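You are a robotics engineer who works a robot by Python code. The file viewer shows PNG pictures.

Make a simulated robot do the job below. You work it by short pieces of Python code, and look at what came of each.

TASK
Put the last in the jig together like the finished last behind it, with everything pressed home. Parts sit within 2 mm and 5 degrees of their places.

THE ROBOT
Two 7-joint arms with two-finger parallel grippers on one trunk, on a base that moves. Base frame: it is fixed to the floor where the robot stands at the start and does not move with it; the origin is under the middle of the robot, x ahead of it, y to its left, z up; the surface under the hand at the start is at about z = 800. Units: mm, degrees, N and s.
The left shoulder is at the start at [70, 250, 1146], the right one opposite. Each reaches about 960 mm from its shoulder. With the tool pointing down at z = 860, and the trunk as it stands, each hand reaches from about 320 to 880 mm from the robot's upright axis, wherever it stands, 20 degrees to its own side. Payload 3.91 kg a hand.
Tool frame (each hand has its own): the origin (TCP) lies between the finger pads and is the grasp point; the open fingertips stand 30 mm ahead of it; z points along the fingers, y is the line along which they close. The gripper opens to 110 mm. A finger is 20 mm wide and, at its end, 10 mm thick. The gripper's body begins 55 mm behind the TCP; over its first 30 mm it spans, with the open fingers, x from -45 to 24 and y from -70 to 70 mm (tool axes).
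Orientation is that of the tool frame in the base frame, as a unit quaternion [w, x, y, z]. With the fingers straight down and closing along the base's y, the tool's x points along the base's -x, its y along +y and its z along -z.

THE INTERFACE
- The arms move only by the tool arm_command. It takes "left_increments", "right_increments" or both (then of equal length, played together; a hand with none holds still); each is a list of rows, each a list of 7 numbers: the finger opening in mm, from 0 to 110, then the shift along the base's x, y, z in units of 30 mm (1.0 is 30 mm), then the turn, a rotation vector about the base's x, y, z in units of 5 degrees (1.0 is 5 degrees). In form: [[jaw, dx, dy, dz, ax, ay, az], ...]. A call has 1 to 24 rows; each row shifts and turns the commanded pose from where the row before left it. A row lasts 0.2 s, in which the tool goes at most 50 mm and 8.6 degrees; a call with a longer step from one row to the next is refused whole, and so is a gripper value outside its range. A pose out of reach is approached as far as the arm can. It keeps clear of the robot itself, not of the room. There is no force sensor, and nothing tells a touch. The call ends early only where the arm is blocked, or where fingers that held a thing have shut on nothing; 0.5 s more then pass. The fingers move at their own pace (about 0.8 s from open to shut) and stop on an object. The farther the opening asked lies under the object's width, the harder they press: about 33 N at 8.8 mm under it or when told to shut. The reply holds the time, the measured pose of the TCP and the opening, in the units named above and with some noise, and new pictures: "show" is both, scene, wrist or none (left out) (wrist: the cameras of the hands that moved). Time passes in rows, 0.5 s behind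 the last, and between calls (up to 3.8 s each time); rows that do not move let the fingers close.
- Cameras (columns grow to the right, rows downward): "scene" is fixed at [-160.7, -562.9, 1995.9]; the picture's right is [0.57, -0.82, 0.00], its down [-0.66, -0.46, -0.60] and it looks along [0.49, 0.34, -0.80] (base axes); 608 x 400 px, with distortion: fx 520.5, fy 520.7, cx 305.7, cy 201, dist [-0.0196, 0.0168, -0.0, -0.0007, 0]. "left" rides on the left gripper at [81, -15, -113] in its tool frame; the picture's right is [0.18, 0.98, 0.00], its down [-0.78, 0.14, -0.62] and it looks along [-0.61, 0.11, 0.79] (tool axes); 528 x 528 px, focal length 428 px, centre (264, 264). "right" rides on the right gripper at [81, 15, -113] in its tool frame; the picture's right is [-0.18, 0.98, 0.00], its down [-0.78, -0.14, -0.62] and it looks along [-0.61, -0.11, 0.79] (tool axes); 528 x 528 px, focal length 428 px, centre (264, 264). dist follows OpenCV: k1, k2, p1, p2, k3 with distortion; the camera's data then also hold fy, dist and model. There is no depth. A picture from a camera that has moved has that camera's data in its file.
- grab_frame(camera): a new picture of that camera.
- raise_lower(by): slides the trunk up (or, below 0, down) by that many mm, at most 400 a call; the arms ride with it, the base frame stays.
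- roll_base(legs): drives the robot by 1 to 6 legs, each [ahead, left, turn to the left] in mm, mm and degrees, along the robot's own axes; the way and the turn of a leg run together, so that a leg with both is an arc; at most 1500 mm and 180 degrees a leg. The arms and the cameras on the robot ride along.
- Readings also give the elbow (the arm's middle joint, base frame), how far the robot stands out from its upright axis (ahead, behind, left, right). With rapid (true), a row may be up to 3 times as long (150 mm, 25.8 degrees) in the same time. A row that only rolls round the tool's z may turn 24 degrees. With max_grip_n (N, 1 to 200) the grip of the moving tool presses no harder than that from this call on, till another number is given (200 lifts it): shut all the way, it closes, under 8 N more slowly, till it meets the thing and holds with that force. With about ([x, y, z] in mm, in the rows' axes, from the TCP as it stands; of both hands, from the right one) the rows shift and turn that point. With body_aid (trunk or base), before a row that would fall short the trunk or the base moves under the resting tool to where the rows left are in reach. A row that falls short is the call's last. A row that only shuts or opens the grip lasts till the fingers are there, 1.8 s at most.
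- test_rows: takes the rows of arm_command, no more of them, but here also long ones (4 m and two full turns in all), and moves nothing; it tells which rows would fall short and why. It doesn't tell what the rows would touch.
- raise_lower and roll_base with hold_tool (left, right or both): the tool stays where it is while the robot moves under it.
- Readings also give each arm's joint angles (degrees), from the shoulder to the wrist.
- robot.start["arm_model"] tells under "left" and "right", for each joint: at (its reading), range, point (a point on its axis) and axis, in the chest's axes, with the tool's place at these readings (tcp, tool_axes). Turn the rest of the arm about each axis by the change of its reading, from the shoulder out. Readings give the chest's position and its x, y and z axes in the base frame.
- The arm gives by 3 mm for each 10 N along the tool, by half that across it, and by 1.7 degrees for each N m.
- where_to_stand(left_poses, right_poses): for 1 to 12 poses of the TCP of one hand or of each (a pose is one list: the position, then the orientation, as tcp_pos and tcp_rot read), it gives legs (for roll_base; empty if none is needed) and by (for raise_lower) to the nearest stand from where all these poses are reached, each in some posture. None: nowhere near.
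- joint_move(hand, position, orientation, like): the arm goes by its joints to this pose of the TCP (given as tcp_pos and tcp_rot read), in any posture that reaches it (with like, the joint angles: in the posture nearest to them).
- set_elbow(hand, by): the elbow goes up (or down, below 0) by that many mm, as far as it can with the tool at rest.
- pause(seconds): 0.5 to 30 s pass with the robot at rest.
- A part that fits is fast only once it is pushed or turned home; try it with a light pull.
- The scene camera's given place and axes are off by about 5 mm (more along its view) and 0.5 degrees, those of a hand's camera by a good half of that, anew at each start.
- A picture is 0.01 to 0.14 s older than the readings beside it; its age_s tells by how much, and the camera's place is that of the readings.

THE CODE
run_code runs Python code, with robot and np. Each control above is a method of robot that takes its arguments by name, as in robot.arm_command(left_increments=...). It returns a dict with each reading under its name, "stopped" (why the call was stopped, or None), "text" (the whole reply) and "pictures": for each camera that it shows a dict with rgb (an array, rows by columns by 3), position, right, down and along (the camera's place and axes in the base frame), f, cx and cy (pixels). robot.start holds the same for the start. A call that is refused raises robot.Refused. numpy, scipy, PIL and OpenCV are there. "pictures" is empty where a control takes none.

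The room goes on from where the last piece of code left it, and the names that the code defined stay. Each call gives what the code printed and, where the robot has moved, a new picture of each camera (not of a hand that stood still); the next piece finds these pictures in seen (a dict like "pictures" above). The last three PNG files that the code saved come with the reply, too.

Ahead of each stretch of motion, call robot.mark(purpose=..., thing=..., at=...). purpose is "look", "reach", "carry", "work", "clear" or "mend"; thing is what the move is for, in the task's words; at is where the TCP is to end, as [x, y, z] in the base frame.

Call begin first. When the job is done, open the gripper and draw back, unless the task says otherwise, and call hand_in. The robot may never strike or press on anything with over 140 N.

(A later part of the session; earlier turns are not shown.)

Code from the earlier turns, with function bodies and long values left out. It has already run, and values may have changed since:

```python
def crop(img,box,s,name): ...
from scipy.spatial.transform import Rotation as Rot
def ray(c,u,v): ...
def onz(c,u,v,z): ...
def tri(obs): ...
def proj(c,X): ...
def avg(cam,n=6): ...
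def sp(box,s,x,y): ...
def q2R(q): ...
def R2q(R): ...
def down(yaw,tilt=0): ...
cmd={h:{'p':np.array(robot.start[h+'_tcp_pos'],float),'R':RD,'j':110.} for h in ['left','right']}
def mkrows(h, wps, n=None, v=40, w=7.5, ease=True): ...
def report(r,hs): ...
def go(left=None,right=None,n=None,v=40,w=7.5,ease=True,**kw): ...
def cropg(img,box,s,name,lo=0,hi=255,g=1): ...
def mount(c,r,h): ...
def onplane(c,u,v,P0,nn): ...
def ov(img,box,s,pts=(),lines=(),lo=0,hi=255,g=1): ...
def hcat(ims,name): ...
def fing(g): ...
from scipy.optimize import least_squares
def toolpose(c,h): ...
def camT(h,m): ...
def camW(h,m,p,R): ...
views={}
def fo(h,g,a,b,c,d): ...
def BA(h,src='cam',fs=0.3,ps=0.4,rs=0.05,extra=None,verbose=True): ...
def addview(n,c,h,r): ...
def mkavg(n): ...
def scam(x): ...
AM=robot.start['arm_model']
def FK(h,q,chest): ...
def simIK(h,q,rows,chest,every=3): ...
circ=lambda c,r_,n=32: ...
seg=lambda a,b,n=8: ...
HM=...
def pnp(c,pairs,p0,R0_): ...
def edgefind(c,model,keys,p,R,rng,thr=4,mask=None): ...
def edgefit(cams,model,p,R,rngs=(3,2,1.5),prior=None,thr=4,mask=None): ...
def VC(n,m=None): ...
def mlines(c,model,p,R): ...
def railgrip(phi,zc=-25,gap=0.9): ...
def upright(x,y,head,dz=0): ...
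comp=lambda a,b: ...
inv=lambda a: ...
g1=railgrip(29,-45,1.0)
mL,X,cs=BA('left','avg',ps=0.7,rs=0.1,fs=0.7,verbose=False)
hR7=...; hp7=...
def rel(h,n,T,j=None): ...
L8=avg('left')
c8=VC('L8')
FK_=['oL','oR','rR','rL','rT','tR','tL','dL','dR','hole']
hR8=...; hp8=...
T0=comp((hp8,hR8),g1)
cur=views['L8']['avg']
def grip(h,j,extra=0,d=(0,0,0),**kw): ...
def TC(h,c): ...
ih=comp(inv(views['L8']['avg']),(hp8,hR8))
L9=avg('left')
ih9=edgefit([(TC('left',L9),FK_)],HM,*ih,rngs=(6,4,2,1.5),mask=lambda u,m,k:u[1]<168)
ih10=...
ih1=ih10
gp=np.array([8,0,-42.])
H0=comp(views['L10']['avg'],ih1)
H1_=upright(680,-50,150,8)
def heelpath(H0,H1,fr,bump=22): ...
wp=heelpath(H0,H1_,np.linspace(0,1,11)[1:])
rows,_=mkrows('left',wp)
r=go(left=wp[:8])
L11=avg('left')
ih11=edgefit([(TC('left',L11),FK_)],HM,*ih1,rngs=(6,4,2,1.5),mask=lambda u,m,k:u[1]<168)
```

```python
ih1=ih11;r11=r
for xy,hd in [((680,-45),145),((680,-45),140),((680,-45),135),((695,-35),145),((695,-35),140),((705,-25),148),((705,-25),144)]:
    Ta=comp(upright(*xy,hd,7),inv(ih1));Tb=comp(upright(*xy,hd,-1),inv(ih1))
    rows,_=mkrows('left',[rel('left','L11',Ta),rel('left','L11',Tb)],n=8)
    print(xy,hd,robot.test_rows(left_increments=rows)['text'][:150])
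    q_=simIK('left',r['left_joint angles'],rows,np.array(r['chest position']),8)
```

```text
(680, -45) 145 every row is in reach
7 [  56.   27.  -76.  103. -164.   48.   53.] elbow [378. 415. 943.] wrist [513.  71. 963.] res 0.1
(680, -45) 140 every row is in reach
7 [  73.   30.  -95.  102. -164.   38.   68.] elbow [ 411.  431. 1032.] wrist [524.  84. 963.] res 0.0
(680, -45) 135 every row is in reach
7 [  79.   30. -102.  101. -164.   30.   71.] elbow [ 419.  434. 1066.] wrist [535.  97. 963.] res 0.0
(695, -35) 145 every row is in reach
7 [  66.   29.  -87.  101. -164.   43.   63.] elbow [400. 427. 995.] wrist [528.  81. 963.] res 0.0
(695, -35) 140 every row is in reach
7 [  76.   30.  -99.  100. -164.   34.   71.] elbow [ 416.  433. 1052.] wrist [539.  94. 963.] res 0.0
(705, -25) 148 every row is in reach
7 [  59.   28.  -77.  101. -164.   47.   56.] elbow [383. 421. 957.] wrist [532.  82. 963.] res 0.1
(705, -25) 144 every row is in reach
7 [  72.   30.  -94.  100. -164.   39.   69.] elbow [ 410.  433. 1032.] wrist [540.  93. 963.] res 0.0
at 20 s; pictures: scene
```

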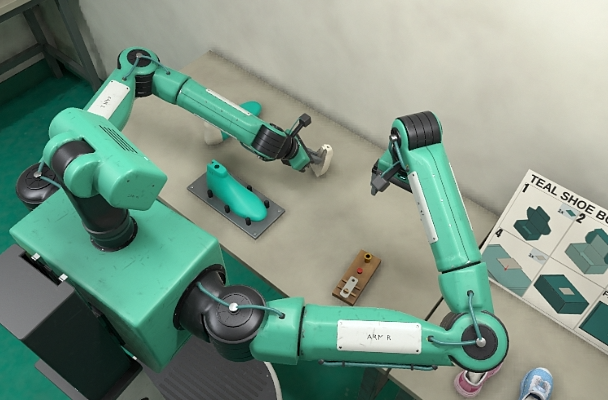

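```python
def topgrip(depth=20,gap=0.8,lean=0):
    Rt=Rot.from_euler('y',lean,degrees=True)*Rot.from_euler('x',180,degrees=True)
    return np.array([gap,0,-depth])-Rt.apply([-10,0,30]),Rt
def IK(h,T,q0,chest):
    lo,hi=np.array(AM[h]['range']).T;q0=np.array(q0,float)
    def f(x):
        a,b,_=FK(h,x,chest);return np.r_[a-T[0],np.degrees((b*T[1].inv()).as_rotvec())*3,(x-q0)*np.array([.03]*4+[.001]*3)]
    s=least_squares(f,q0,bounds=(lo,hi));return s.x.round(),np.abs(s.fun[:6]).max().round(1),FK(h,s.x,chest)[2][3].round()
ch=np.array(r['chest position'])
for xy,hd in [((680,-45),138),((680,-45),140),((690,-60),138),((670,-70),137),((700,-40),141)]:
    for lean in [0,10]:
        print(xy,hd,lean,IK('left',comp(upright(*xy,hd),topgrip(lean=lean)),[92,10,-96,70,-88,90,-150],ch))
    Ta=comp(upright(*xy,hd,7),inv(ih1));Tb=comp(upright(*xy,hd,-1),inv(ih1))
    rows,_=mkrows('left',[rel('left','L11',Ta),rel('left','L11',Tb)],n=8);simIK('left',r['left_joint angles'],rows,ch,8)
```

```text
(680, -45) 138 0 (array([  90.,    6.,  -97.,   66.,  -87.,   84., -162.]), np.float64(0.0), array([ 470.,  271., 1139.]))
(680, -45) 138 10 (array([  90.,   11.,  -97.,   76.,  -92.,   74., -157.]), np.float64(0.0), array([ 466.,  310., 1139.]))
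7 [  76.   30.  -99.  102. -164.   34.   70.] elbow [ 416.  432. 1049.] wrist [528.  90. 963.] res 0.0
(680, -45) 140 0 (array([  90.,    6.,  -97.,   66.,  -87.,   84., -160.]), np.float64(0.0), array([ 470.,  271., 1139.]))
(680, -45) 140 10 (array([  90.,   11.,  -97.,   76.,  -92.,   74., -155.]), np.float64(0.0), array([ 466.,  309., 1139.]))
7 [  73.   30.  -95.  102. -164.   38.   68.] elbow [ 411.  431. 1032.] wrist [524.  84. 963.] res 0.0
(690, -60) 138 0 (array([  90.,    3.,  -97.,   61.,  -87.,   84., -164.]), np.float64(0.0), array([ 471.,  249., 1137.]))
(690, -60) 138 10 (array([  90.,    9.,  -97.,   72.,  -91.,   74., -158.]), np.float64(0.0), array([ 469.,  291., 1138.]))
7 [  77.   27. -101.   99. -164.   34.   72.] elbow [ 426.  415. 1057.] wrist [538.  75. 963.] res 0.0
(670, -70) 137 0 (array([  90.,    3.,  -97.,   65.,  -87.,   84., -161.]), np.float64(0.0), array([ 471.,  252., 1138.]))
(670, -70) 137 10 (array([  90.,    9.,  -97.,   75.,  -92.,   74., -156.]), np.float64(0.0), array([ 469.,  292., 1139.]))
7 [  74.   27.  -98.  102. -164.   36.   69.] elbow [ 421.  416. 1041.] wrist [520.  67. 963.] res 0.0
(700, -40) 141 0 (array([  90.,    4.,  -97.,   61.,  -87.,   84., -163.]), np.float64(0.0), array([ 471.,  262., 1137.]))
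(700, -40) 141 10 (array([  90.,   10.,  -97.,   72.,  -92.,   74., -157.]), np.float64(0.0), array([ 467.,  303., 1138.]))
7 [  76.   29.  -98.   99. -164.   36.   71.] elbow [ 419.  426. 1049.] wrist [541.  87. 963.] res 0.0
at 20 s; pictures: none, as the robot has not moved
```

```python
Ta=comp(upright(680,-45,138,6),inv(ih1));Tb=comp(upright(680,-45,138,-0.7),inv(ih1))
robot.mark(purpose='mend',thing='heel part of the last',at=list(map(float,Tb[0])))
def go2(h,segs,**kw):
    # several eased segments played as one call
    save=dict(cmd[h]);rows=[]
    for wps,n,ease in segs:
        rw,e=mkrows(h,wps,n=n,ease=ease);rows+=rw;cmd[h]={'p':e[0],'R':e[1],'j':e[2]}
    if kw.pop('test',False):
        cmd[h]=save;print(len(rows),robot.test_rows(**{h+'_increments':rows})['text']);return rows
    try:r=robot.arm_command(**{h+'_increments':rows},**kw)
    except Exception: cmd[h]=save;raise
    report(r,[h]);return r
a_,b_=rel('left','L11',Ta),rel('left','L11',Tb)
r=go2('left',[([a_],5,True),([b_],2,False)]);print(r['left_elbow'],r['chest position'])
L12=avg('left');addview('L12',L12,'left',r)
ih12=edgefit([(TC('left',L12),FK_)],HM,*ih1,rngs=(6,4,2,1.5),mask=lambda u,m,k:u[1]<168);print(ih12[0]-ih1[0],np.degrees((ih12[1]*ih1[1].inv()).as_rotvec()))
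Hs=comp(views['L12']['avg'],ih12);print(Hs[0],Hs[1].as_euler('ZYX',degrees=True))
```

```text
left t 21.7 pos [654.9 -23.2 869.6] err [ 1.03 -1.56  0.63] roterr [0.04 0.01 0.23] gap 11.4 J [76.4, 29.6, -99.8, 102.0, -164.2, 34.7, 71.2] stop None
[418.4, 428.3, 1055.2] [3.1, -1.3, 1140.7]
L12 cam [654.   -24.28 869.72] tcp [654.9 -23.2 869.6] cmd [653.87 -21.64 868.97] rot [0.04 0.03 0.19]
edges 84 rms 0.23 sd [0.08 0.04 0.27 0.18 0.26 0.11]
[ 0.04 -0.04 -0.04] [ 0.05 -0.07 -0.1 ]
[678.84 -45.1  901.42] [138.45  -0.08   0.05]
at 22 s; pictures: scene, left
```

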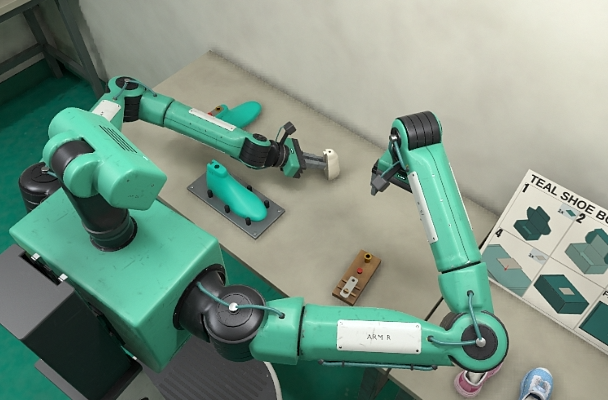

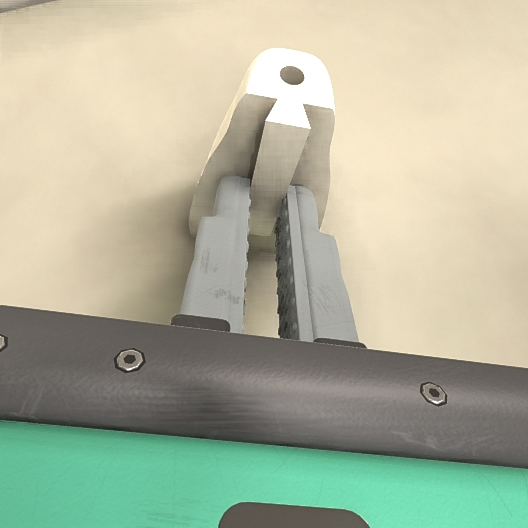

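```python
g2=topgrip(19,0.8);T2=comp(upright(678.8,-45.1,138.4),g2)
fw=np.array([np.cos(np.radians(138.4)),np.sin(np.radians(138.4)),0])
p0=cmd['left']['p'].copy();Rs=cmd['left']['R']
pA=p0+fw*20+[0,0,12];pB=T2[0]+fw*6+[0,0,34]
wp=[]
for s_ in np.linspace(0,1,21)[1:]:
    tl=61*max(0,1-s_/0.6)**1.3;ro=180*s_**1.3
    R=down(138.3,tl)*Rot.from_euler('z',ro,degrees=True)
    wp.append((pA*(1-s_)+pB*s_+np.sin(np.pi*s_)*(np.array([0,0,32])+fw*6),R,None))
print(np.degrees((wp[-1][1]*T2[1].inv()).as_rotvec()),np.degrees((down(138.3,61)*Rs.inv()).as_rotvec()))
for w_ in wp[::2]:
    tp=[w_[0]+w_[1].apply([a,b*25,30]) for a in(-10,10) for b in (-1,1)];print(round(min((t-Hs[0])@fw for t in tp)),round(min(t[2] for t in tp)),end=' | ')
robot.mark(purpose='mend',thing='heel part of the last',at=list(map(float,T2[0])))
r=go2('left',[([(p0-[0,0,1],None,None)],1,False),([(None,None,28)],1,False),([(pA,None,None)],2,False),(wp[:4],5,False)])
print(r['left_elbow'])
L13=avg('left');addview('L13',L13,'left',r)
rows,_=mkrows('left',wp[4:],w=8);print(len(rows),robot.test_rows(left_increments=rows)['text'])
ov(L13['rgb'],(0,0,528,528),2,lines=mlines(VC('L13'),HM,*upright(678.8,-45.1,138.4))).save('a.png')
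```

```text
[-0.   0.  -0.1] [0.29 0.28 0.08]
22 862 | 19 872 | 16 883 | 13 895 | 12 907 | 12 917 | 9 921 | 4 922 | 3 920 | 5 917 | left t 24.1 pos [644.2 -11.5 912.1] err [ 2.46 -0.36 -0.52] roterr [ 0.24  0.22 -0.15] gap 28.2 J [102.0, 22.4, -116.3, 99.9, -111.4, 39.1, 27.8] stop None
[438.7, 382.7, 1212.0]
L13 cam [643.71 -12.06 912.6 ] tcp [644.2 -11.5 912.1] cmd [641.74 -11.14 912.62] rot [ 0.24  0.22 -0.1 ]
22 every row is in reach
at 24 s; pictures: scene, left, a.png
```

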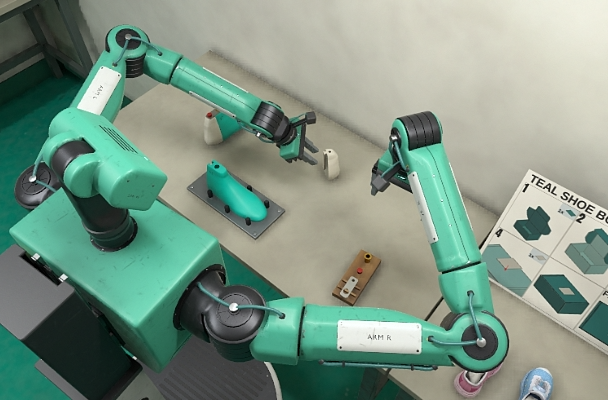

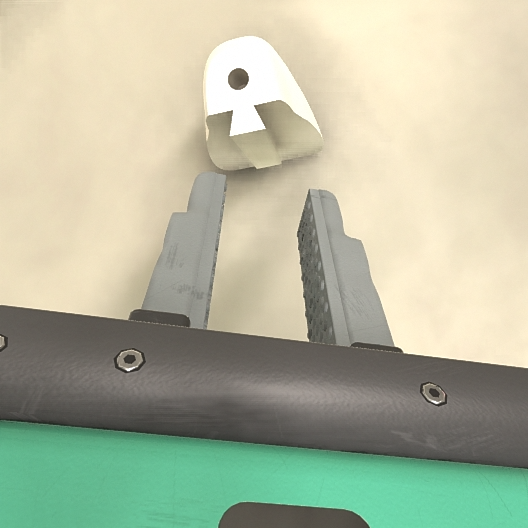

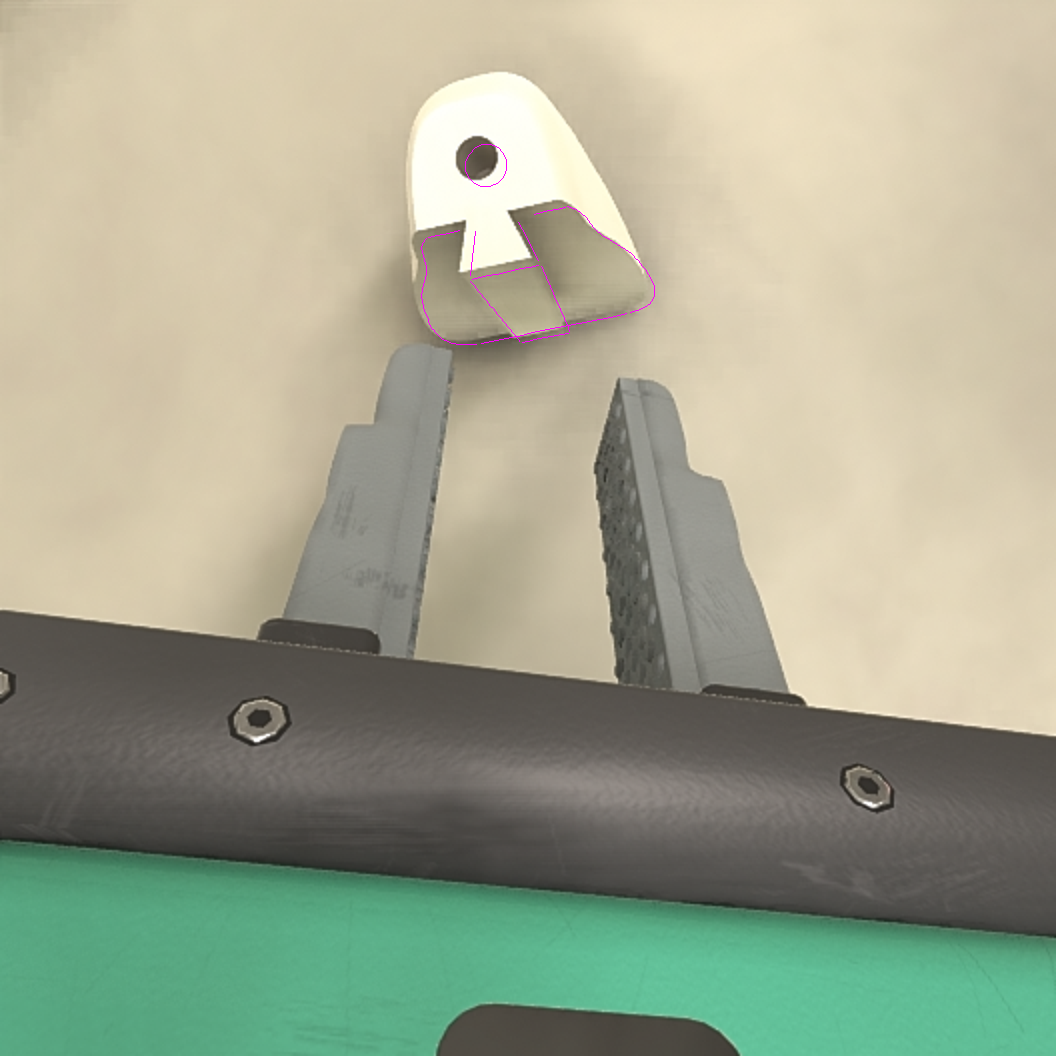

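```python
r=go(left=wp[4:-1]+[(wp[-1][0],wp[-1][1],22)],w=8)
L14=avg('left');addview('L14',L14,'left',r);c14=VC('L14')
up=lambda p,R:np.degrees(R.apply([0,0,1])[:2])*3
H14=edgefit([(c14,FK_+['bot'])],HM,*upright(678.8,-45.1,138.4),rngs=(7,4,2,1.5),mask=lambda u,m,k:u[1]<168 or (238<u[0]<292),prior=up)
print(H14[0],H14[1].as_euler('ZYX',degrees=True))
ov(L14['rgb'],(180,80,350,260),6,lines=mlines(c14,HM,*H14)).save('a.png')
```

```text
left t 29.1 pos [668.5 -33.8 944.1] err [ 2.26  0.15 -1.1 ] roterr [-0.03  0.25 -0.24] gap 21.1 J [98.4, 6.4, -104.5, 68.8, -77.0, 80.4, -161.7] stop None
L14 cam [667.46 -35.44 944.76] tcp [668.5 -33.8 944.1] cmd [666.24 -33.95 945.2 ] rot [ 0.03  0.24 -0.3 ]
edges 154 rms 0.27 sd [0.16 0.1  0.29 0.05 0.06 0.14]
[679.63 -45.04 901.28] [138.5    0.02  -0.07]
at 29 s; pictures: scene, left, a.png
```

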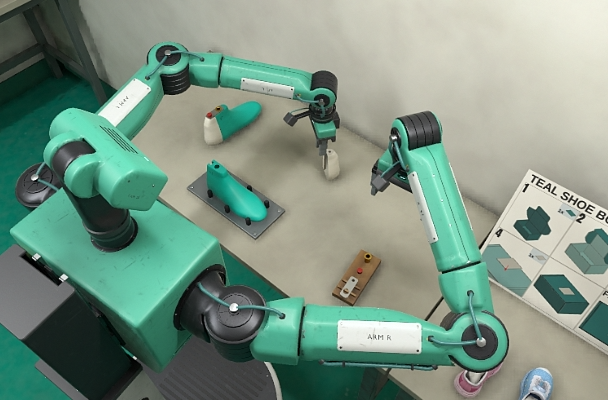

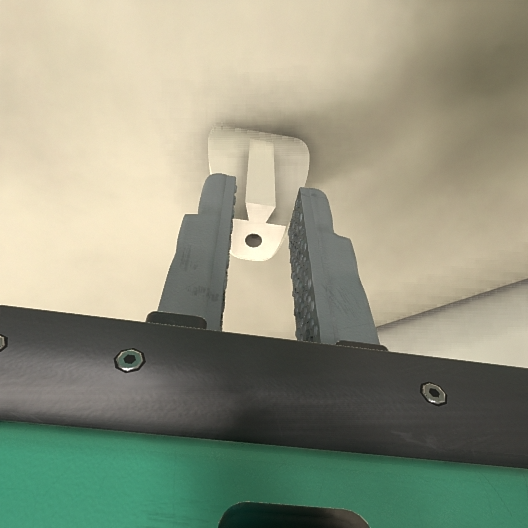

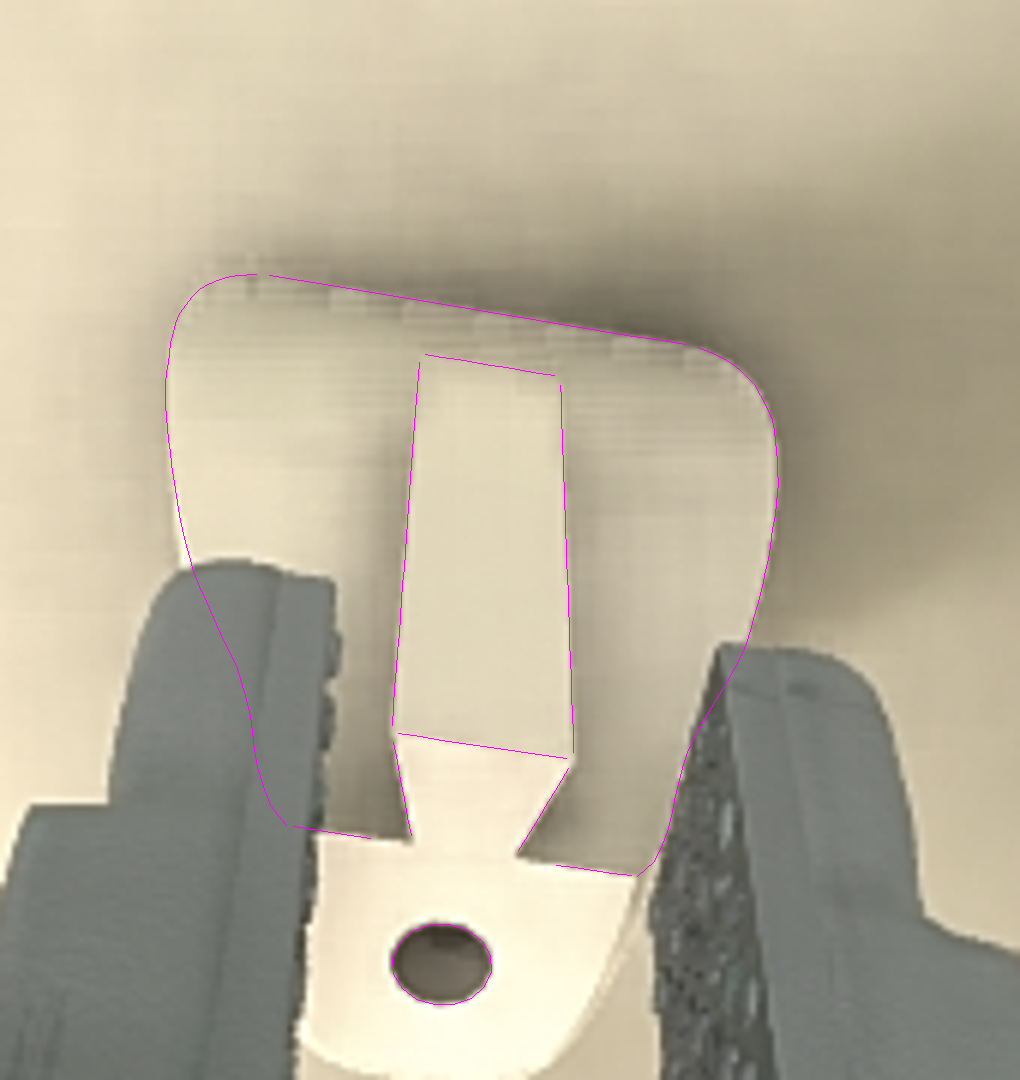

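```python
g2=topgrip(18,2.2);T2=comp(H14,g2)
robot.mark(purpose='reach',thing='heel part of the last',at=list(map(float,T2[0])))
r=go(left=[rel('left','L14',T2)],n=4)
L15=avg('left');addview('L15',L15,'left',r);c15=VC('L15')
mk=lambda u,m,k:u[1]<168 or (240<u[0]<288)
H15=edgefit([(c15,FK_+['bot'])],HM,*H14,rngs=(7,4,2,1.5),mask=mk,prior=up)
cur=views['L15']['avg'];d=H15[1].inv().apply(comp(H15,g2)[0]-cur[0]);print(H15[0],H15[1].as_euler('ZYX',degrees=True),'rest',d)
if np.abs(d).max()<2:
    r=grip('left',0,1,d=H15[1].apply([d[0],d[1],0]))
    if 9<r['left_finger_gap']<13:
        robot.mark(purpose='carry',thing='heel part of the last',at=[458,185,940])
        r=go(left=[(cmd['left']['p']+[0,0,8],None,None)],n=2)
        L16=avg('left');addview('L16',L16,'left',r)
        i0=comp(inv(cur),H15);mk2=lambda u,m,k:u[1]<170 or (u[0]>280 and u[1]<182)
        ih2=edgefit([(TC('left',L16),['oL','oR','bot','rL','rR'])],HM,*i0,rngs=(4,2,1.5),mask=mk2,prior=lambda p,R:np.r_[(p-i0[0])*2,np.degrees((R*i0[1].inv()).as_rotvec())*.5])
        print(ih2[0],ih2[0]-i0[0],np.degrees((ih2[1]*i0[1].inv()).as_rotvec()))
        hcat([ov(L15['rgb'],(190,100,340,320),4,lines=mlines(c15,HM,*H15)),ov(L16['rgb'],(190,100,340,320),4,lines=mlines(TC('left',L16),HM,*ih2))],'a.png')
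```

```text
left t 30.3 pos [671.  -38.4 913.8] err [ 2.26 -2.11 -0.24] roterr [-0.13 -0.02 -0.13] gap 21.1 J [95.5, 5.6, -105.9, 67.9, -79.3, 77.5, -160.9] stop None
L15 cam [671.05 -39.79 912.89] tcp [671.  -38.4 913.8] cmd [668.74 -36.29 914.04] rot [-0.13 -0.02 -0.14]
edges 125 rms 0.31 sd [0.18 0.11 0.26 0.05 0.07 0.12]
[680.35 -46.1  900.94] [138.59  -0.     0.02] rest [ 0.57 -0.92 -0.4 ]
left t 31.0 pos [670.7 -35.8 914.2] err [ 1.78 -0.58  0.16] roterr [-0.09  0.08 -0.13] gap 11.3 J [95.6, 5.8, -105.9, 68.1, -79.2, 77.6, -160.8] stop None
left t 31.8 pos [670.2 -36.8 921.7] err [ 1.28 -1.58 -0.34] roterr [-0.09  0.08 -0.13] gap 11.3 J [96.2, 5.8, -105.5, 68.2, -78.9, 78.3, -160.9] stop None
L16 cam [670.12 -37.61 921.71] tcp [670.2 -36.8 921.7] cmd [668.92 -35.22 922.04] rot [-0.06  0.12 -0.14]
edges 67 rms 0.25 sd [0.21 0.26 0.19 0.21 0.13 0.16]
[-11.62   0.28  12.53] [-0.06 -0.6   0.07] [ 0.02 -0.03 -1.19]
at 32 s; pictures: scene, left, a.png
```

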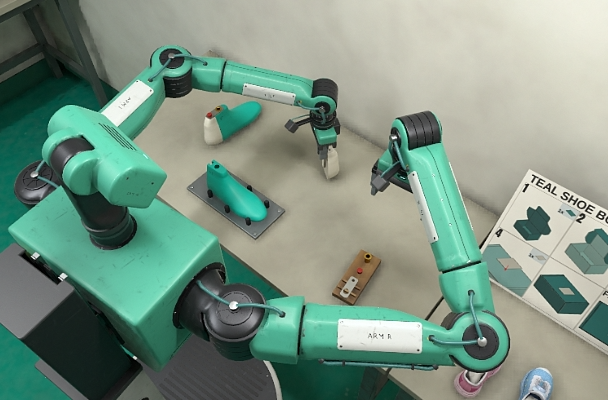

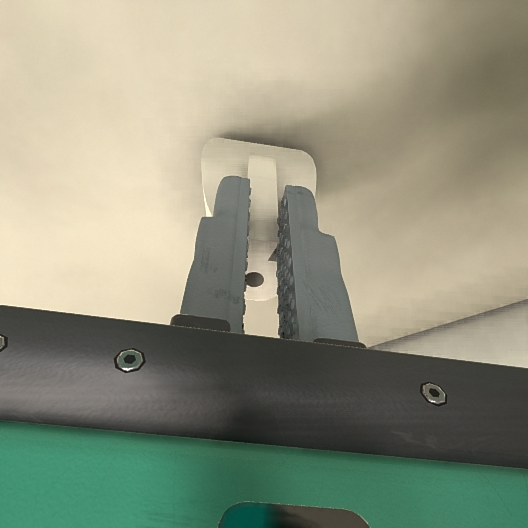

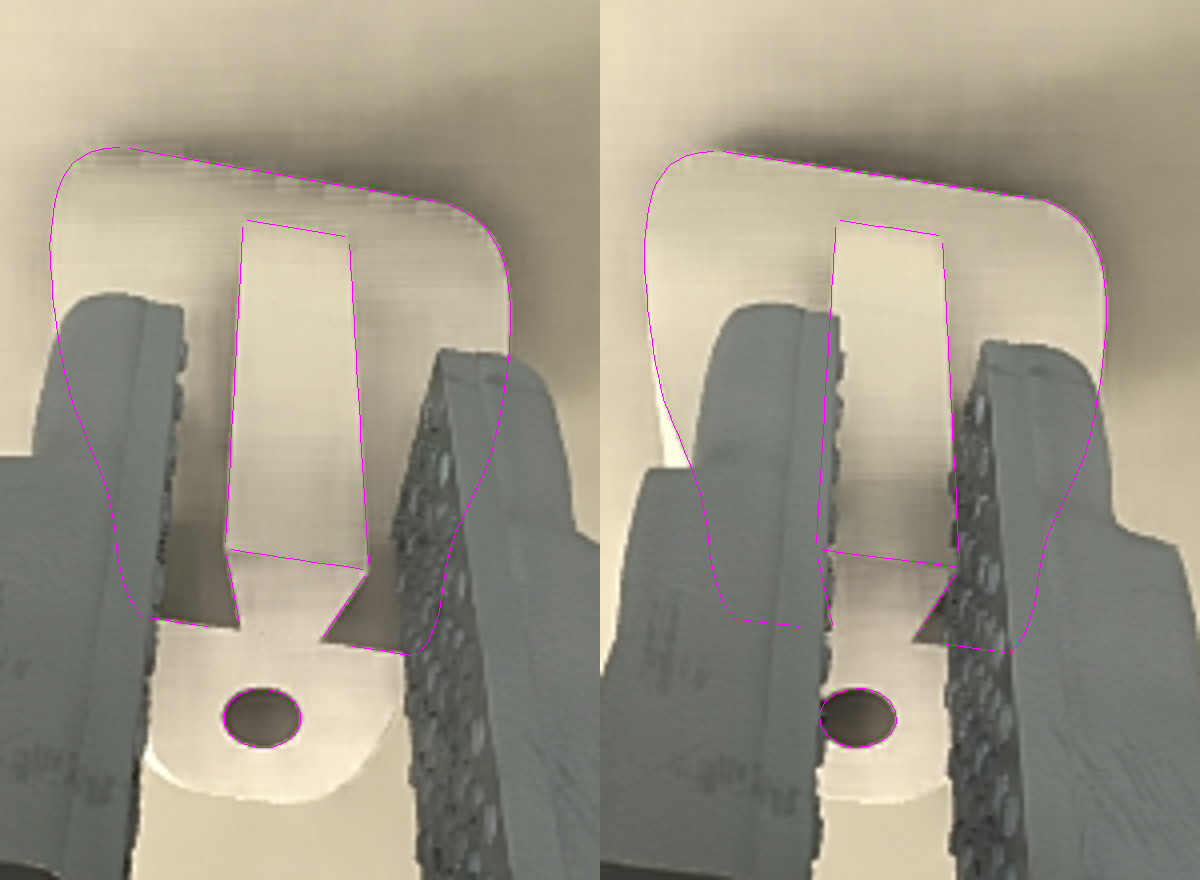

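```python
FO=np.array([459.0,196.9,907.1]);FH=-95.0
def fpose(dx,dy,dz,FO_=None,FH_=None):
    R=Rot.from_euler('z',FH if FH_ is None else FH_,degrees=True);return ((FO if FO_ is None else FO_)+R.apply([dx,dy,dz]),R)
Tend=rel('left','L16',comp(fpose(-5,0,80),inv(ih2)))
Tab=rel('left','L16',comp(fpose(-9,0,114),inv(ih2)))
print(Tend[0])
robot.mark(purpose='carry',thing='heel part of the last',at=list(map(float,comp(fpose(0,0,21),inv(ih2))[0])))
wps=[([650,-12,975],down(-20),None),([590,55,1025],down(20),None),([510,150,1035],down(60),None),Tab]
segs=[(wps,18,True),([Tend],3,True)]
go2('left',segs,test=True)
r=go2('left',segs)
L17=avg('left');addview('L17',L17,'left',r);c17=VC('L17')
FM={'hole':circ([26.3,0,0],7.2,32),'gb':seg([8.4,-6.1,0],[8.4,6.1,0]),'gL':seg([0.6,4.36,0],[7.8,6.55,0],5),'gR':seg([0.6,-4.36,0],[7.8,-6.55,0],5),'bL':seg([0,4.8,0],[0,12,0],6),'bR':seg([0,-4.8,0],[0,-12,0],6)}
ov(L17['rgb'],(190,50,340,210),7,lines=mlines(TC('left',L17),HM,*ih2)+mlines(c17,FM,*fpose(0,0,0))).save('a.png')
```

```text
[457.26 192.21 999.91]
21 every row is in reach
left t 36.4 pos [456.8 194.2 999.5] err [-0.46  1.99 -0.41] roterr [-0.04 -0.1  -0.35] gap 11.3 J [121.1, 46.1, -118.4, 125.1, -75.3, 74.6, -24.5] stop None
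L17 cam [458.13 192.68 999.76] tcp [456.8 194.2 999.5] cmd [457.26 192.21 999.91] rot [ 0.05 -0.14 -0.34]
at 36 s; pictures: scene, left, a.png
```

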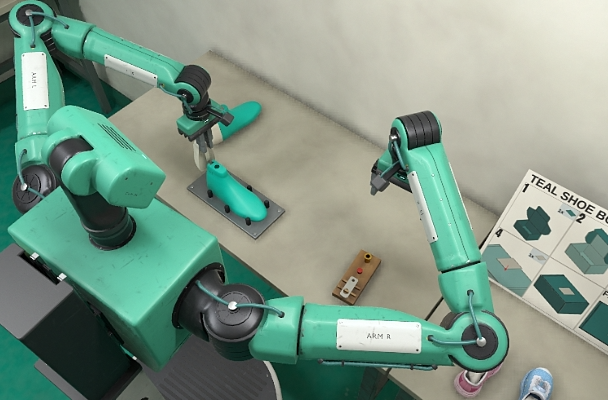

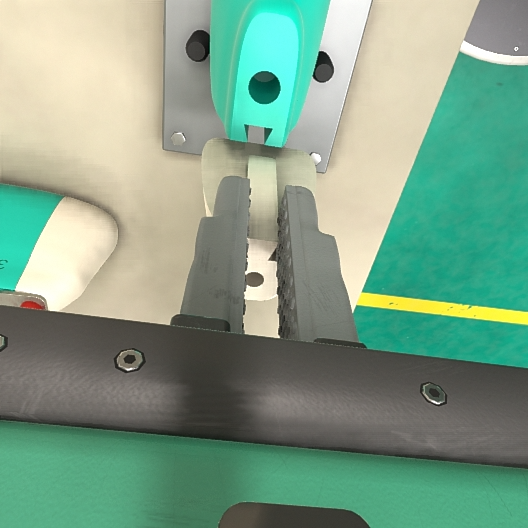

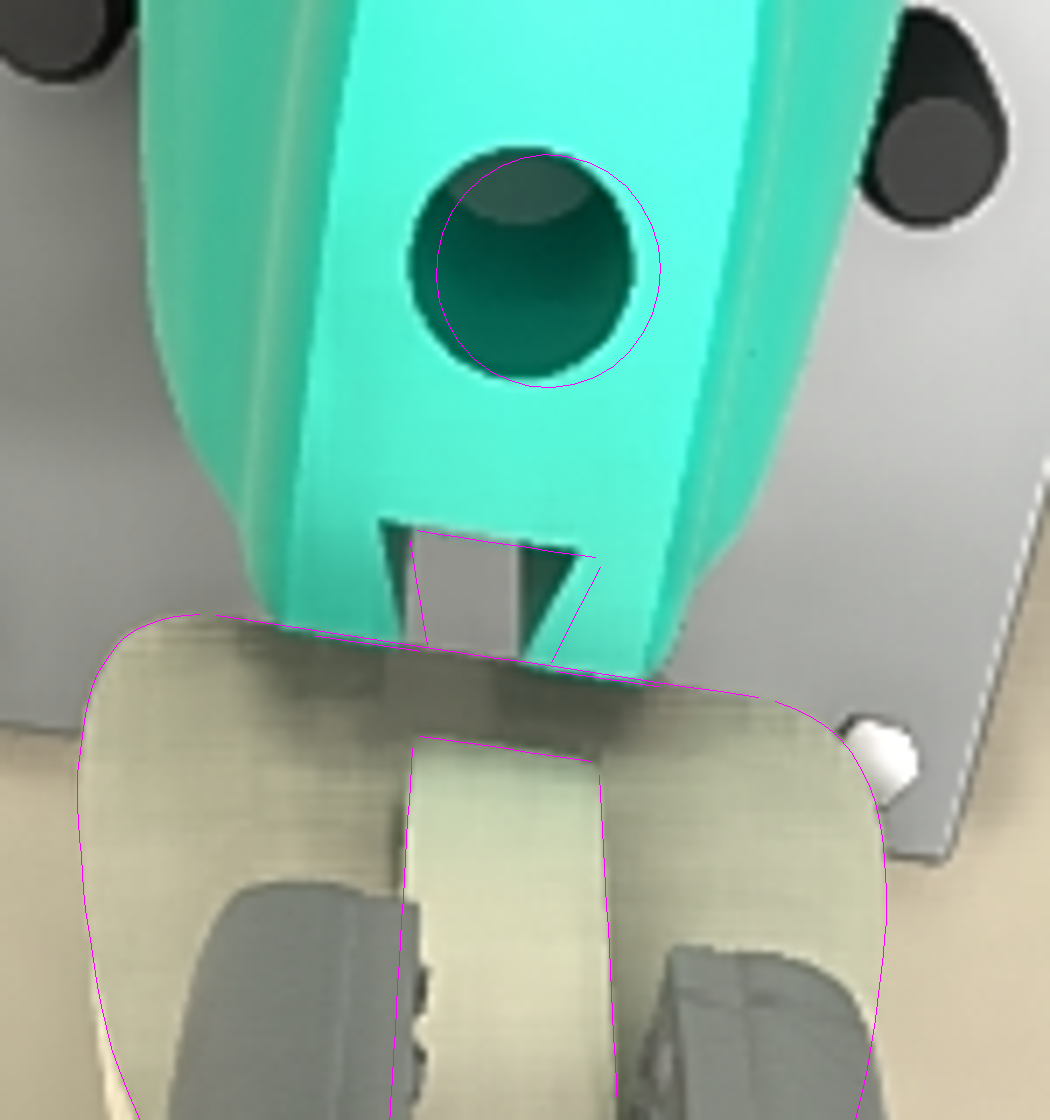

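```python
def flatprior(z,wz=1.0): return lambda p,R:np.r_[np.degrees(R.apply([0,0,1])[:2])*10,(p[2]-z)*wz]
def backproj(c,model,keys,T,rng=2):
    es=edgefind(c,model,keys,*T,rng);o={}
    for m_,uv,n_,k in es:o.setdefault(k,[]).append(T[1].inv().apply(onplane(c,*uv,T[0]+T[1].apply([0,0,m_[2]]),T[1].apply([0,0,1]))-T[0]))
    return {k:np.array(v) for k,v in o.items()}
def fitcirc(P_):
    s=least_squares(lambda x:np.linalg.norm(P_[:,:2]-x[:2],axis=1)-x[2],np.r_[P_[:,:2].mean(0),5],loss='soft_l1',f_scale=.1);return s.x
for n in ['L5','L17']:
    c=VC(n);ks=['hole','gb','gL','gR','bL','bR']
    F=edgefit([(c,ks)],FM,*fpose(0,1.5 if n=='L17' else 0,0),rngs=(3,2,1.5),prior=flatprior(907.1,3))
    print(n,F[0],F[1].as_euler('ZYX',degrees=True));bp=backproj(c,FM,ks,F)
    print('hole',fitcirc(bp['hole']),{k:v.mean(0)[:2] for k,v in bp.items() if k!='hole'})
F17=F
ih17=edgefit([(TC('left',L17),['oL','oR','bot','rL','rR','hole','dR'])],HM,*ih2,rngs=(2,1.5),mask=lambda u,m,k:(mk2(u,m,k) and not(k=='bot' and 225<u[0]<288)) or (k in('hole','dR') and 249<u[0]<276),prior=lambda p,R:np.r_[(p-ih2[0])*2,np.degrees((R*ih2[1].inv()).as_rotvec())*1])
print(ih17[0]-ih2[0],np.degrees((ih17[1]*ih2[1].inv()).as_rotvec()))
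Hrel=comp(inv(F17),comp(views['L17']['avg'],ih17));print('heel in forepart frame',Hrel[0],Hrel[1].as_euler('ZYX',degrees=True),'rail end',Hrel[0]+Hrel[1].apply([8.42,0,-66]))
print('jig edge',onz(c17,163,148,806),onz(c17,165,0,806),onz(c17,325,172.5,806),onz(c17,371,0,806))
```

```text
edges 64 rms 0.28 sd [0.1  0.07 0.16 0.04 0.04 0.23]
L5 [458.78 196.5  907.18] [-95.48   0.     0.  ]
hole [26.34 -0.01  7.18] {'gb': array([8.46, 0.01]), 'gL': array([4.18, 5.56]), 'gR': array([ 4.18, -5.5 ]), 'bL': array([-0.21,  8.37]), 'bR': array([-0.1, -8.3])}
edges 64 rms 0.24 sd [0.09 0.06 0.13 0.04 0.04 0.23]
L17 [460.81 196.53 907.12] [-95.1   0.   -0. ]
hole [26.3  -0.01  7.17] {'gb': array([ 8.54, -0.  ]), 'gL': array([4.26, 5.27]), 'gR': array([ 4.2 , -5.44]), 'bL': array([-0.09,  8.4 ]), 'bR': array([-0.1, -8.4])}
edges 66 rms 0.23 sd [0.13 0.06 0.15 0.06 0.07 0.14]
[-0.06 -0.03  0.06] [-0.04  0.05  0.01]
heel in forepart frame [-8.4  -3.09 80.  ] [-0.11  0.07 -0.03] rail end [-0.06 -3.14 13.99]
jig edge [527.67 247.48 806.  ] [519.04 153.06 806.  ] [405.53 259.26 806.  ] [395.49 144.92 806.  ]
at 36 s; pictures: none, as the robot has not moved
```

```python
ih2=ih17
r=go(left=[rel('left','L17',comp(comp(F17,(np.array([-0.7,0,72.5]),Rot.identity())),inv(ih2)))],n=3)
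def lookF(n,Fprev,keys=['hole','gb','gL','gR','bL','bR']):
    global r
    c_=avg('left');addview(n,c_,'left',r);c=VC(n)
    F=edgefit([(c,['hole'])],FM,*Fprev,rngs=(6,3),prior=lambda p,R:np.r_[np.degrees((R*Fprev[1].inv()).as_rotvec())*10,(p[2]-907.1)*3])
    F=edgefit([(c,keys)],FM,*F,rngs=(2,1.5),prior=flatprior(907.1,3))
    ih=edgefit([(TC('left',c_),['oL','oR','bot','rL','rR','hole','dR'])],HM,*ih2,rngs=(2,1.5),mask=lambda u,m,k:(mk2(u,m,k) and not(k=='bot' and 215<u[0]<300)) or (k in('hole','dR') and 249<u[0]<276),prior=lambda p,R:np.r_[(p-ih2[0])*2,np.degrees((R*ih2[1].inv()).as_rotvec())*1])
    print('F',F[0],F[1].as_euler('ZYX',degrees=True),'inhand shift',ih[0]-ih2[0],np.degrees((ih[1]*ih2[1].inv()).as_rotvec()))
    Hrel=comp(inv(F),comp(views[n]['avg'],ih));print('heel in forepart frame',Hrel[0],Hrel[1].as_euler('ZYX',degrees=True),'rail end',Hrel[0]+Hrel[1].apply([8.42,0,-66]))
    hcat([ov(c_['rgb'],(215,65,305,195),7,lines=mlines(TC('left',c_),HM,*ih)+mlines(c,FM,*F)),ov(c_['rgb'],(215,65,305,195),7)],'a.png')
    return F,ih,Hrel
F18,ih18,Hrel=lookF('L18',F17)
```

```text
left t 37.5 pos [460.1 184.1 991.8] err [ 0.43 -0.18 -0.62] roterr [0.04 0.08 0.18] gap 11.3 J [119.9, 44.4, -118.3, 124.5, -75.9, 73.6, -22.9] stop None
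L18 cam [459.01 182.19 992.69] tcp [460.1 184.1 991.8] cmd [459.67 184.28 992.42] rot [-0.    0.04  0.15]
edges 36 rms 0.11 sd [0.05 0.07 0.13 0.04 0.04 0.04]
edges 56 rms 0.31 sd [0.15 0.06 0.13 0.04 0.04 0.33]
edges 67 rms 0.32 sd [0.13 0.06 0.15 0.06 0.08 0.15]
F [460.78 195.94 907.12] [-95.49   0.     0.  ] inhand shift [ 0.01 -0.   -0.03] [-0.   -0.06 -0.15]
heel in forepart frame [ 1.13 -0.26 72.61] [ 1.02 -0.01 -0.18] rail end [ 9.56 -0.31  6.61]
at 37 s; pictures: scene, left, a.png
```

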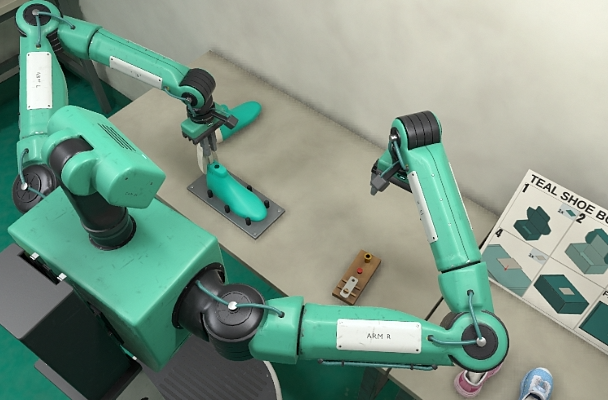

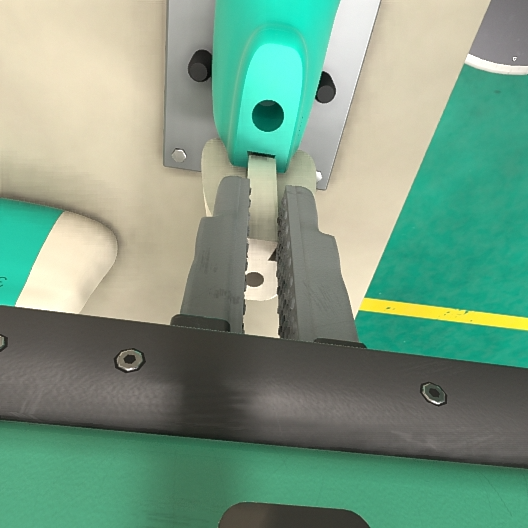

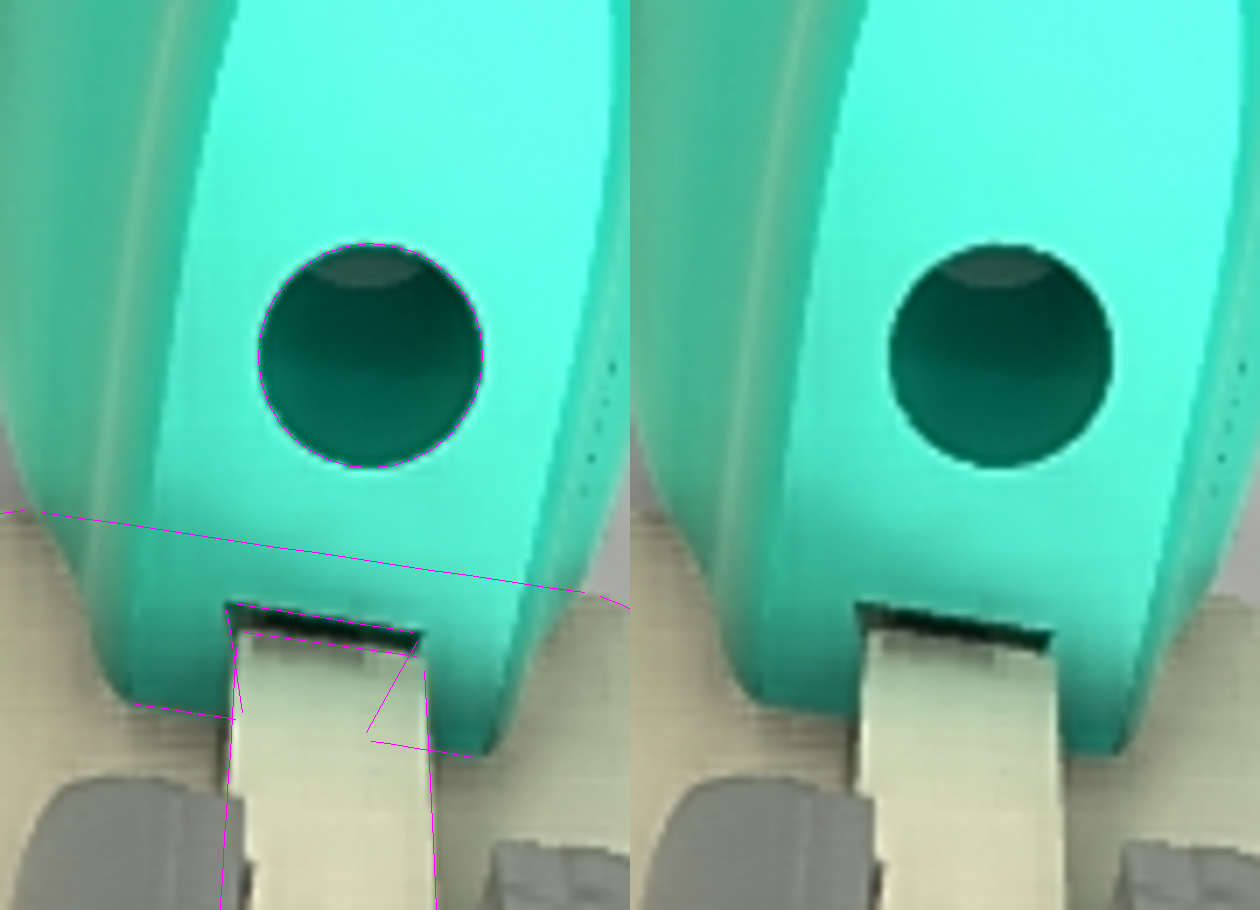

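```python
c18=VC('L18')
for z in [907.1,909]:
    a,b=onz(c18,*sp((215,65),7,150,706),z),onz(c18,*sp((215,65),7,487,757),z);print(z,a,b,np.linalg.norm(a-b))
# jig plate corners / bolts in several views
jp={'c1':[527,249,807],'c2':[405,260,807],'c3':[502,-17,807],'c4':[380,-8,807]}
ims=[]
for n,k in [('L5','c1'),('L5','c2'),('L17','c1'),('L17','c2'),('L18','c1'),('L6','c1'),('L7','c1'),('L6','c3'),('L6','c4'),('L0','c1')]:
    u=proj(VC(n),jp[k])[0].round().astype(int);box=(u[0]-22,u[1]-22,u[0]+22,u[1]+22);print(n,k,box[:2])
    ims.append(ov(views[n]['c']['rgb'],box,6,pts=proj(VC(n),jp[k])))
hcat(ims[:5],'a.png');hcat(ims[5:],'b.png')
```

```text
907.1 [471.49 194.91 907.1 ] [447.85 197.   907.1 ] 23.727776989600535
909 [471.43 193.99 909.  ] [448.03 196.07 909.  ] 23.493649240738975
L5 c1 (np.int64(204), np.int64(144))
L5 c2 (np.int64(364), np.int64(168))
L17 c1 (np.int64(142), np.int64(129))
L17 c2 (np.int64(304), np.int64(152))
L18 c1 (np.int64(142), np.int64(146))
L6 c1 (np.int64(150), np.int64(260))
L7 c1 (np.int64(186), np.int64(212))
L6 c3 (np.int64(447), np.int64(176))
L6 c4 (np.int64(466), np.int64(264))
L0 c1 (np.int64(509), np.int64(10))
at 37 s; pictures: a.png, b.png
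```

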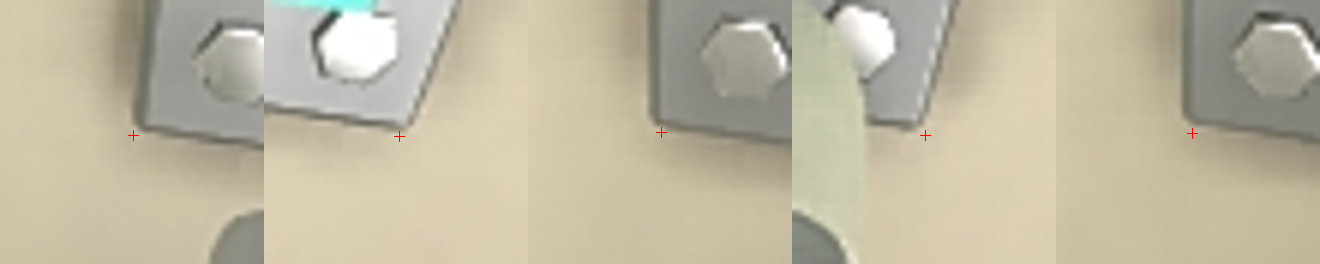

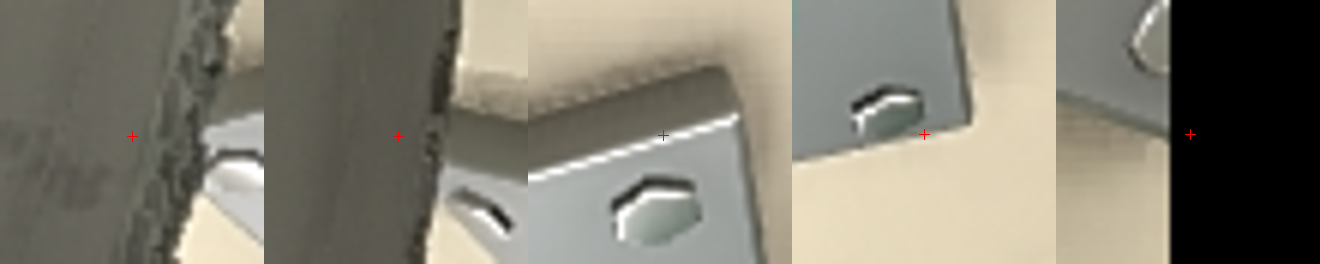

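```python
c6=VC('L6');b_=onz(c6,*sp((447,176),6,197,65),800);print(b_,[ (t,proj(c6,b_+[0,0,t])[0].round(1)) for t in (6,8,10)],sp((447,176),6,210,118))
c7=VC('L7');b_=onz(c7,*sp((160,30),4,400,836),800);n_=np.array([np.cos(np.radians(-5.3)),np.sin(np.radians(-5.3)),0]);print(b_,onplane(c7,*sp((160,30),4,400,881),b_,n_))
for n in ['L5','L17','L18']:
  for z in [907.1,909]:
    c=VC(n);F=edgefit([(c,['hole'])],FM,*(F18 if n!='L5' else fpose(0,0,0)),rngs=(4,2),prior=lambda p,R:np.r_[np.degrees((R*Rot.from_euler('z',95.3,degrees=True)).as_rotvec())*10,(p[2]-z)*30])
    print(n,z,F[0],comp(inv(F),comp(views[n]['avg'],ih2))[0])
```

```text
[502.69 -25.82 800.  ] [(6, array([481.5, 192. ])), (8, array([482.3, 193.9])), (10, array([483. , 195.8]))] (481.5, 195.16666666666666)
[521.36 194.3  800.  ] [520.8  188.19 809.76]
edges 36 rms 0.12 sd [0.05 0.05 0.01 0.04 0.04 0.04]
L5 907.1 [458.66 196.48 907.1 ] [-9.44 45.31 71.21]
edges 36 rms 0.17 sd [0.05 0.05 0.01 0.04 0.04 0.04]
L5 909 [459.19 195.9  909.  ] [-9.97 44.73 69.31]
edges 36 rms 0.15 sd [0.05 0.05 0.01 0.04 0.04 0.04]
L17 907.1 [460.9  196.52 907.1 ] [-8.39 -3.2  80.02]
edges 36 rms 0.19 sd [0.05 0.05 0.01 0.04 0.04 0.04]
L17 909 [460.94 195.98 909.  ] [-8.92 -3.29 78.12]
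edges 36 rms 0.12 sd [0.05 0.05 0.01 0.04 0.04 0.04]
L18 907.1 [460.7  195.95 907.1 ] [ 1.12 -0.18 72.6 ]
edges 36 rms 0.15 sd [0.05 0.05 0.01 0.04 0.04 0.04]
L18 909 [460.77 195.29 909.  ] [ 0.46 -0.31 70.7 ]
at 37 s; pictures: none, as the robot has not moved
```

```python
ZF=910.4
def lookF(n,Fprev,keys=['hole']):
    c_=avg('left');addview(n,c_,'left',r);c=VC(n)
    F=edgefit([(c,keys)],FM,*Fprev,rngs=(7,4,2),prior=lambda p,R:np.r_[np.degrees((R*Rot.from_euler('z',95.25,degrees=True)).as_rotvec())*10,(p[2]-ZF)*10])
    ih=edgefit([(TC('left',c_),['oL','oR','bot','rL','rR','hole','dR'])],HM,*ih2,rngs=(2,1.5),mask=lambda u,m,k:(mk2(u,m,k) and not(k=='bot' and 215<u[0]<300)) or (k in('hole','dR') and 249<u[0]<276),prior=lambda p,R:np.r_[(p-ih2[0])*2,np.degrees((R*ih2[1].inv()).as_rotvec())*1])
    print('F',F[0],'inhand shift',ih[0]-ih2[0],np.degrees((ih[1]*ih2[1].inv()).as_rotvec()))
    Hrel=comp(inv(F),comp(views[n]['avg'],ih2));print('heel in forepart frame',Hrel[0],Hrel[1].as_euler('ZYX',degrees=True))
    hcat([ov(c_['rgb'],(195,65,325,305),5,lines=mlines(TC('left',c_),HM,*ih2)+mlines(c,FM,*F)),ov(c_['rgb'],(195,65,325,305),5)],'a.png')
    return F,ih,Hrel
FM={k:v*(1-3.3/203) for k,v in FM.items()}
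RF=Rot.from_euler('z',-95.25,degrees=True)
robot.mark(purpose='carry',thing='heel part of the last',at=[460,184,944])
p=cmd['left']['p']+RF.apply([-0.3,0.45,0])
r=go2('left',[([(p-[0,0,1],Rot.from_euler('z',-0.5,degrees=True)*cmd['left']['R'],None)],1,False),([(p-[0,0,11],None,None)],3,False)])
F19,_,Hrel=lookF('L19',(np.array([460.8,194.8,ZF]),RF))
```

```text
left t 38.5 pos [462.6 183.6 982.5] err [ 2.45 -0.93  1.08] roterr [0.04 0.08 0.2 ] gap 11.3 J [119.1, 44.0, -119.5, 124.3, -77.0, 72.2, -23.4] stop None
L19 cam [461.55 183.41 981.52] tcp [462.6 183.6 982.5] cmd [460.15 184.53 981.42] rot [0.04 0.08 0.2 ]
edges 36 rms 0.14 sd [0.05 0.05 0.04 0.04 0.04 0.04]
edges 61 rms 0.3 sd [0.13 0.06 0.15 0.06 0.08 0.18]
F [462.17 195.18 910.4 ] inhand shift [-0.04 -0.    0.01] [ 0.01 -0.09 -0.3 ]
heel in forepart frame [-0.11  0.84 59.07] [ 0.19 -0.03 -0.22]
at 39 s; pictures: scene, left, a.png
```

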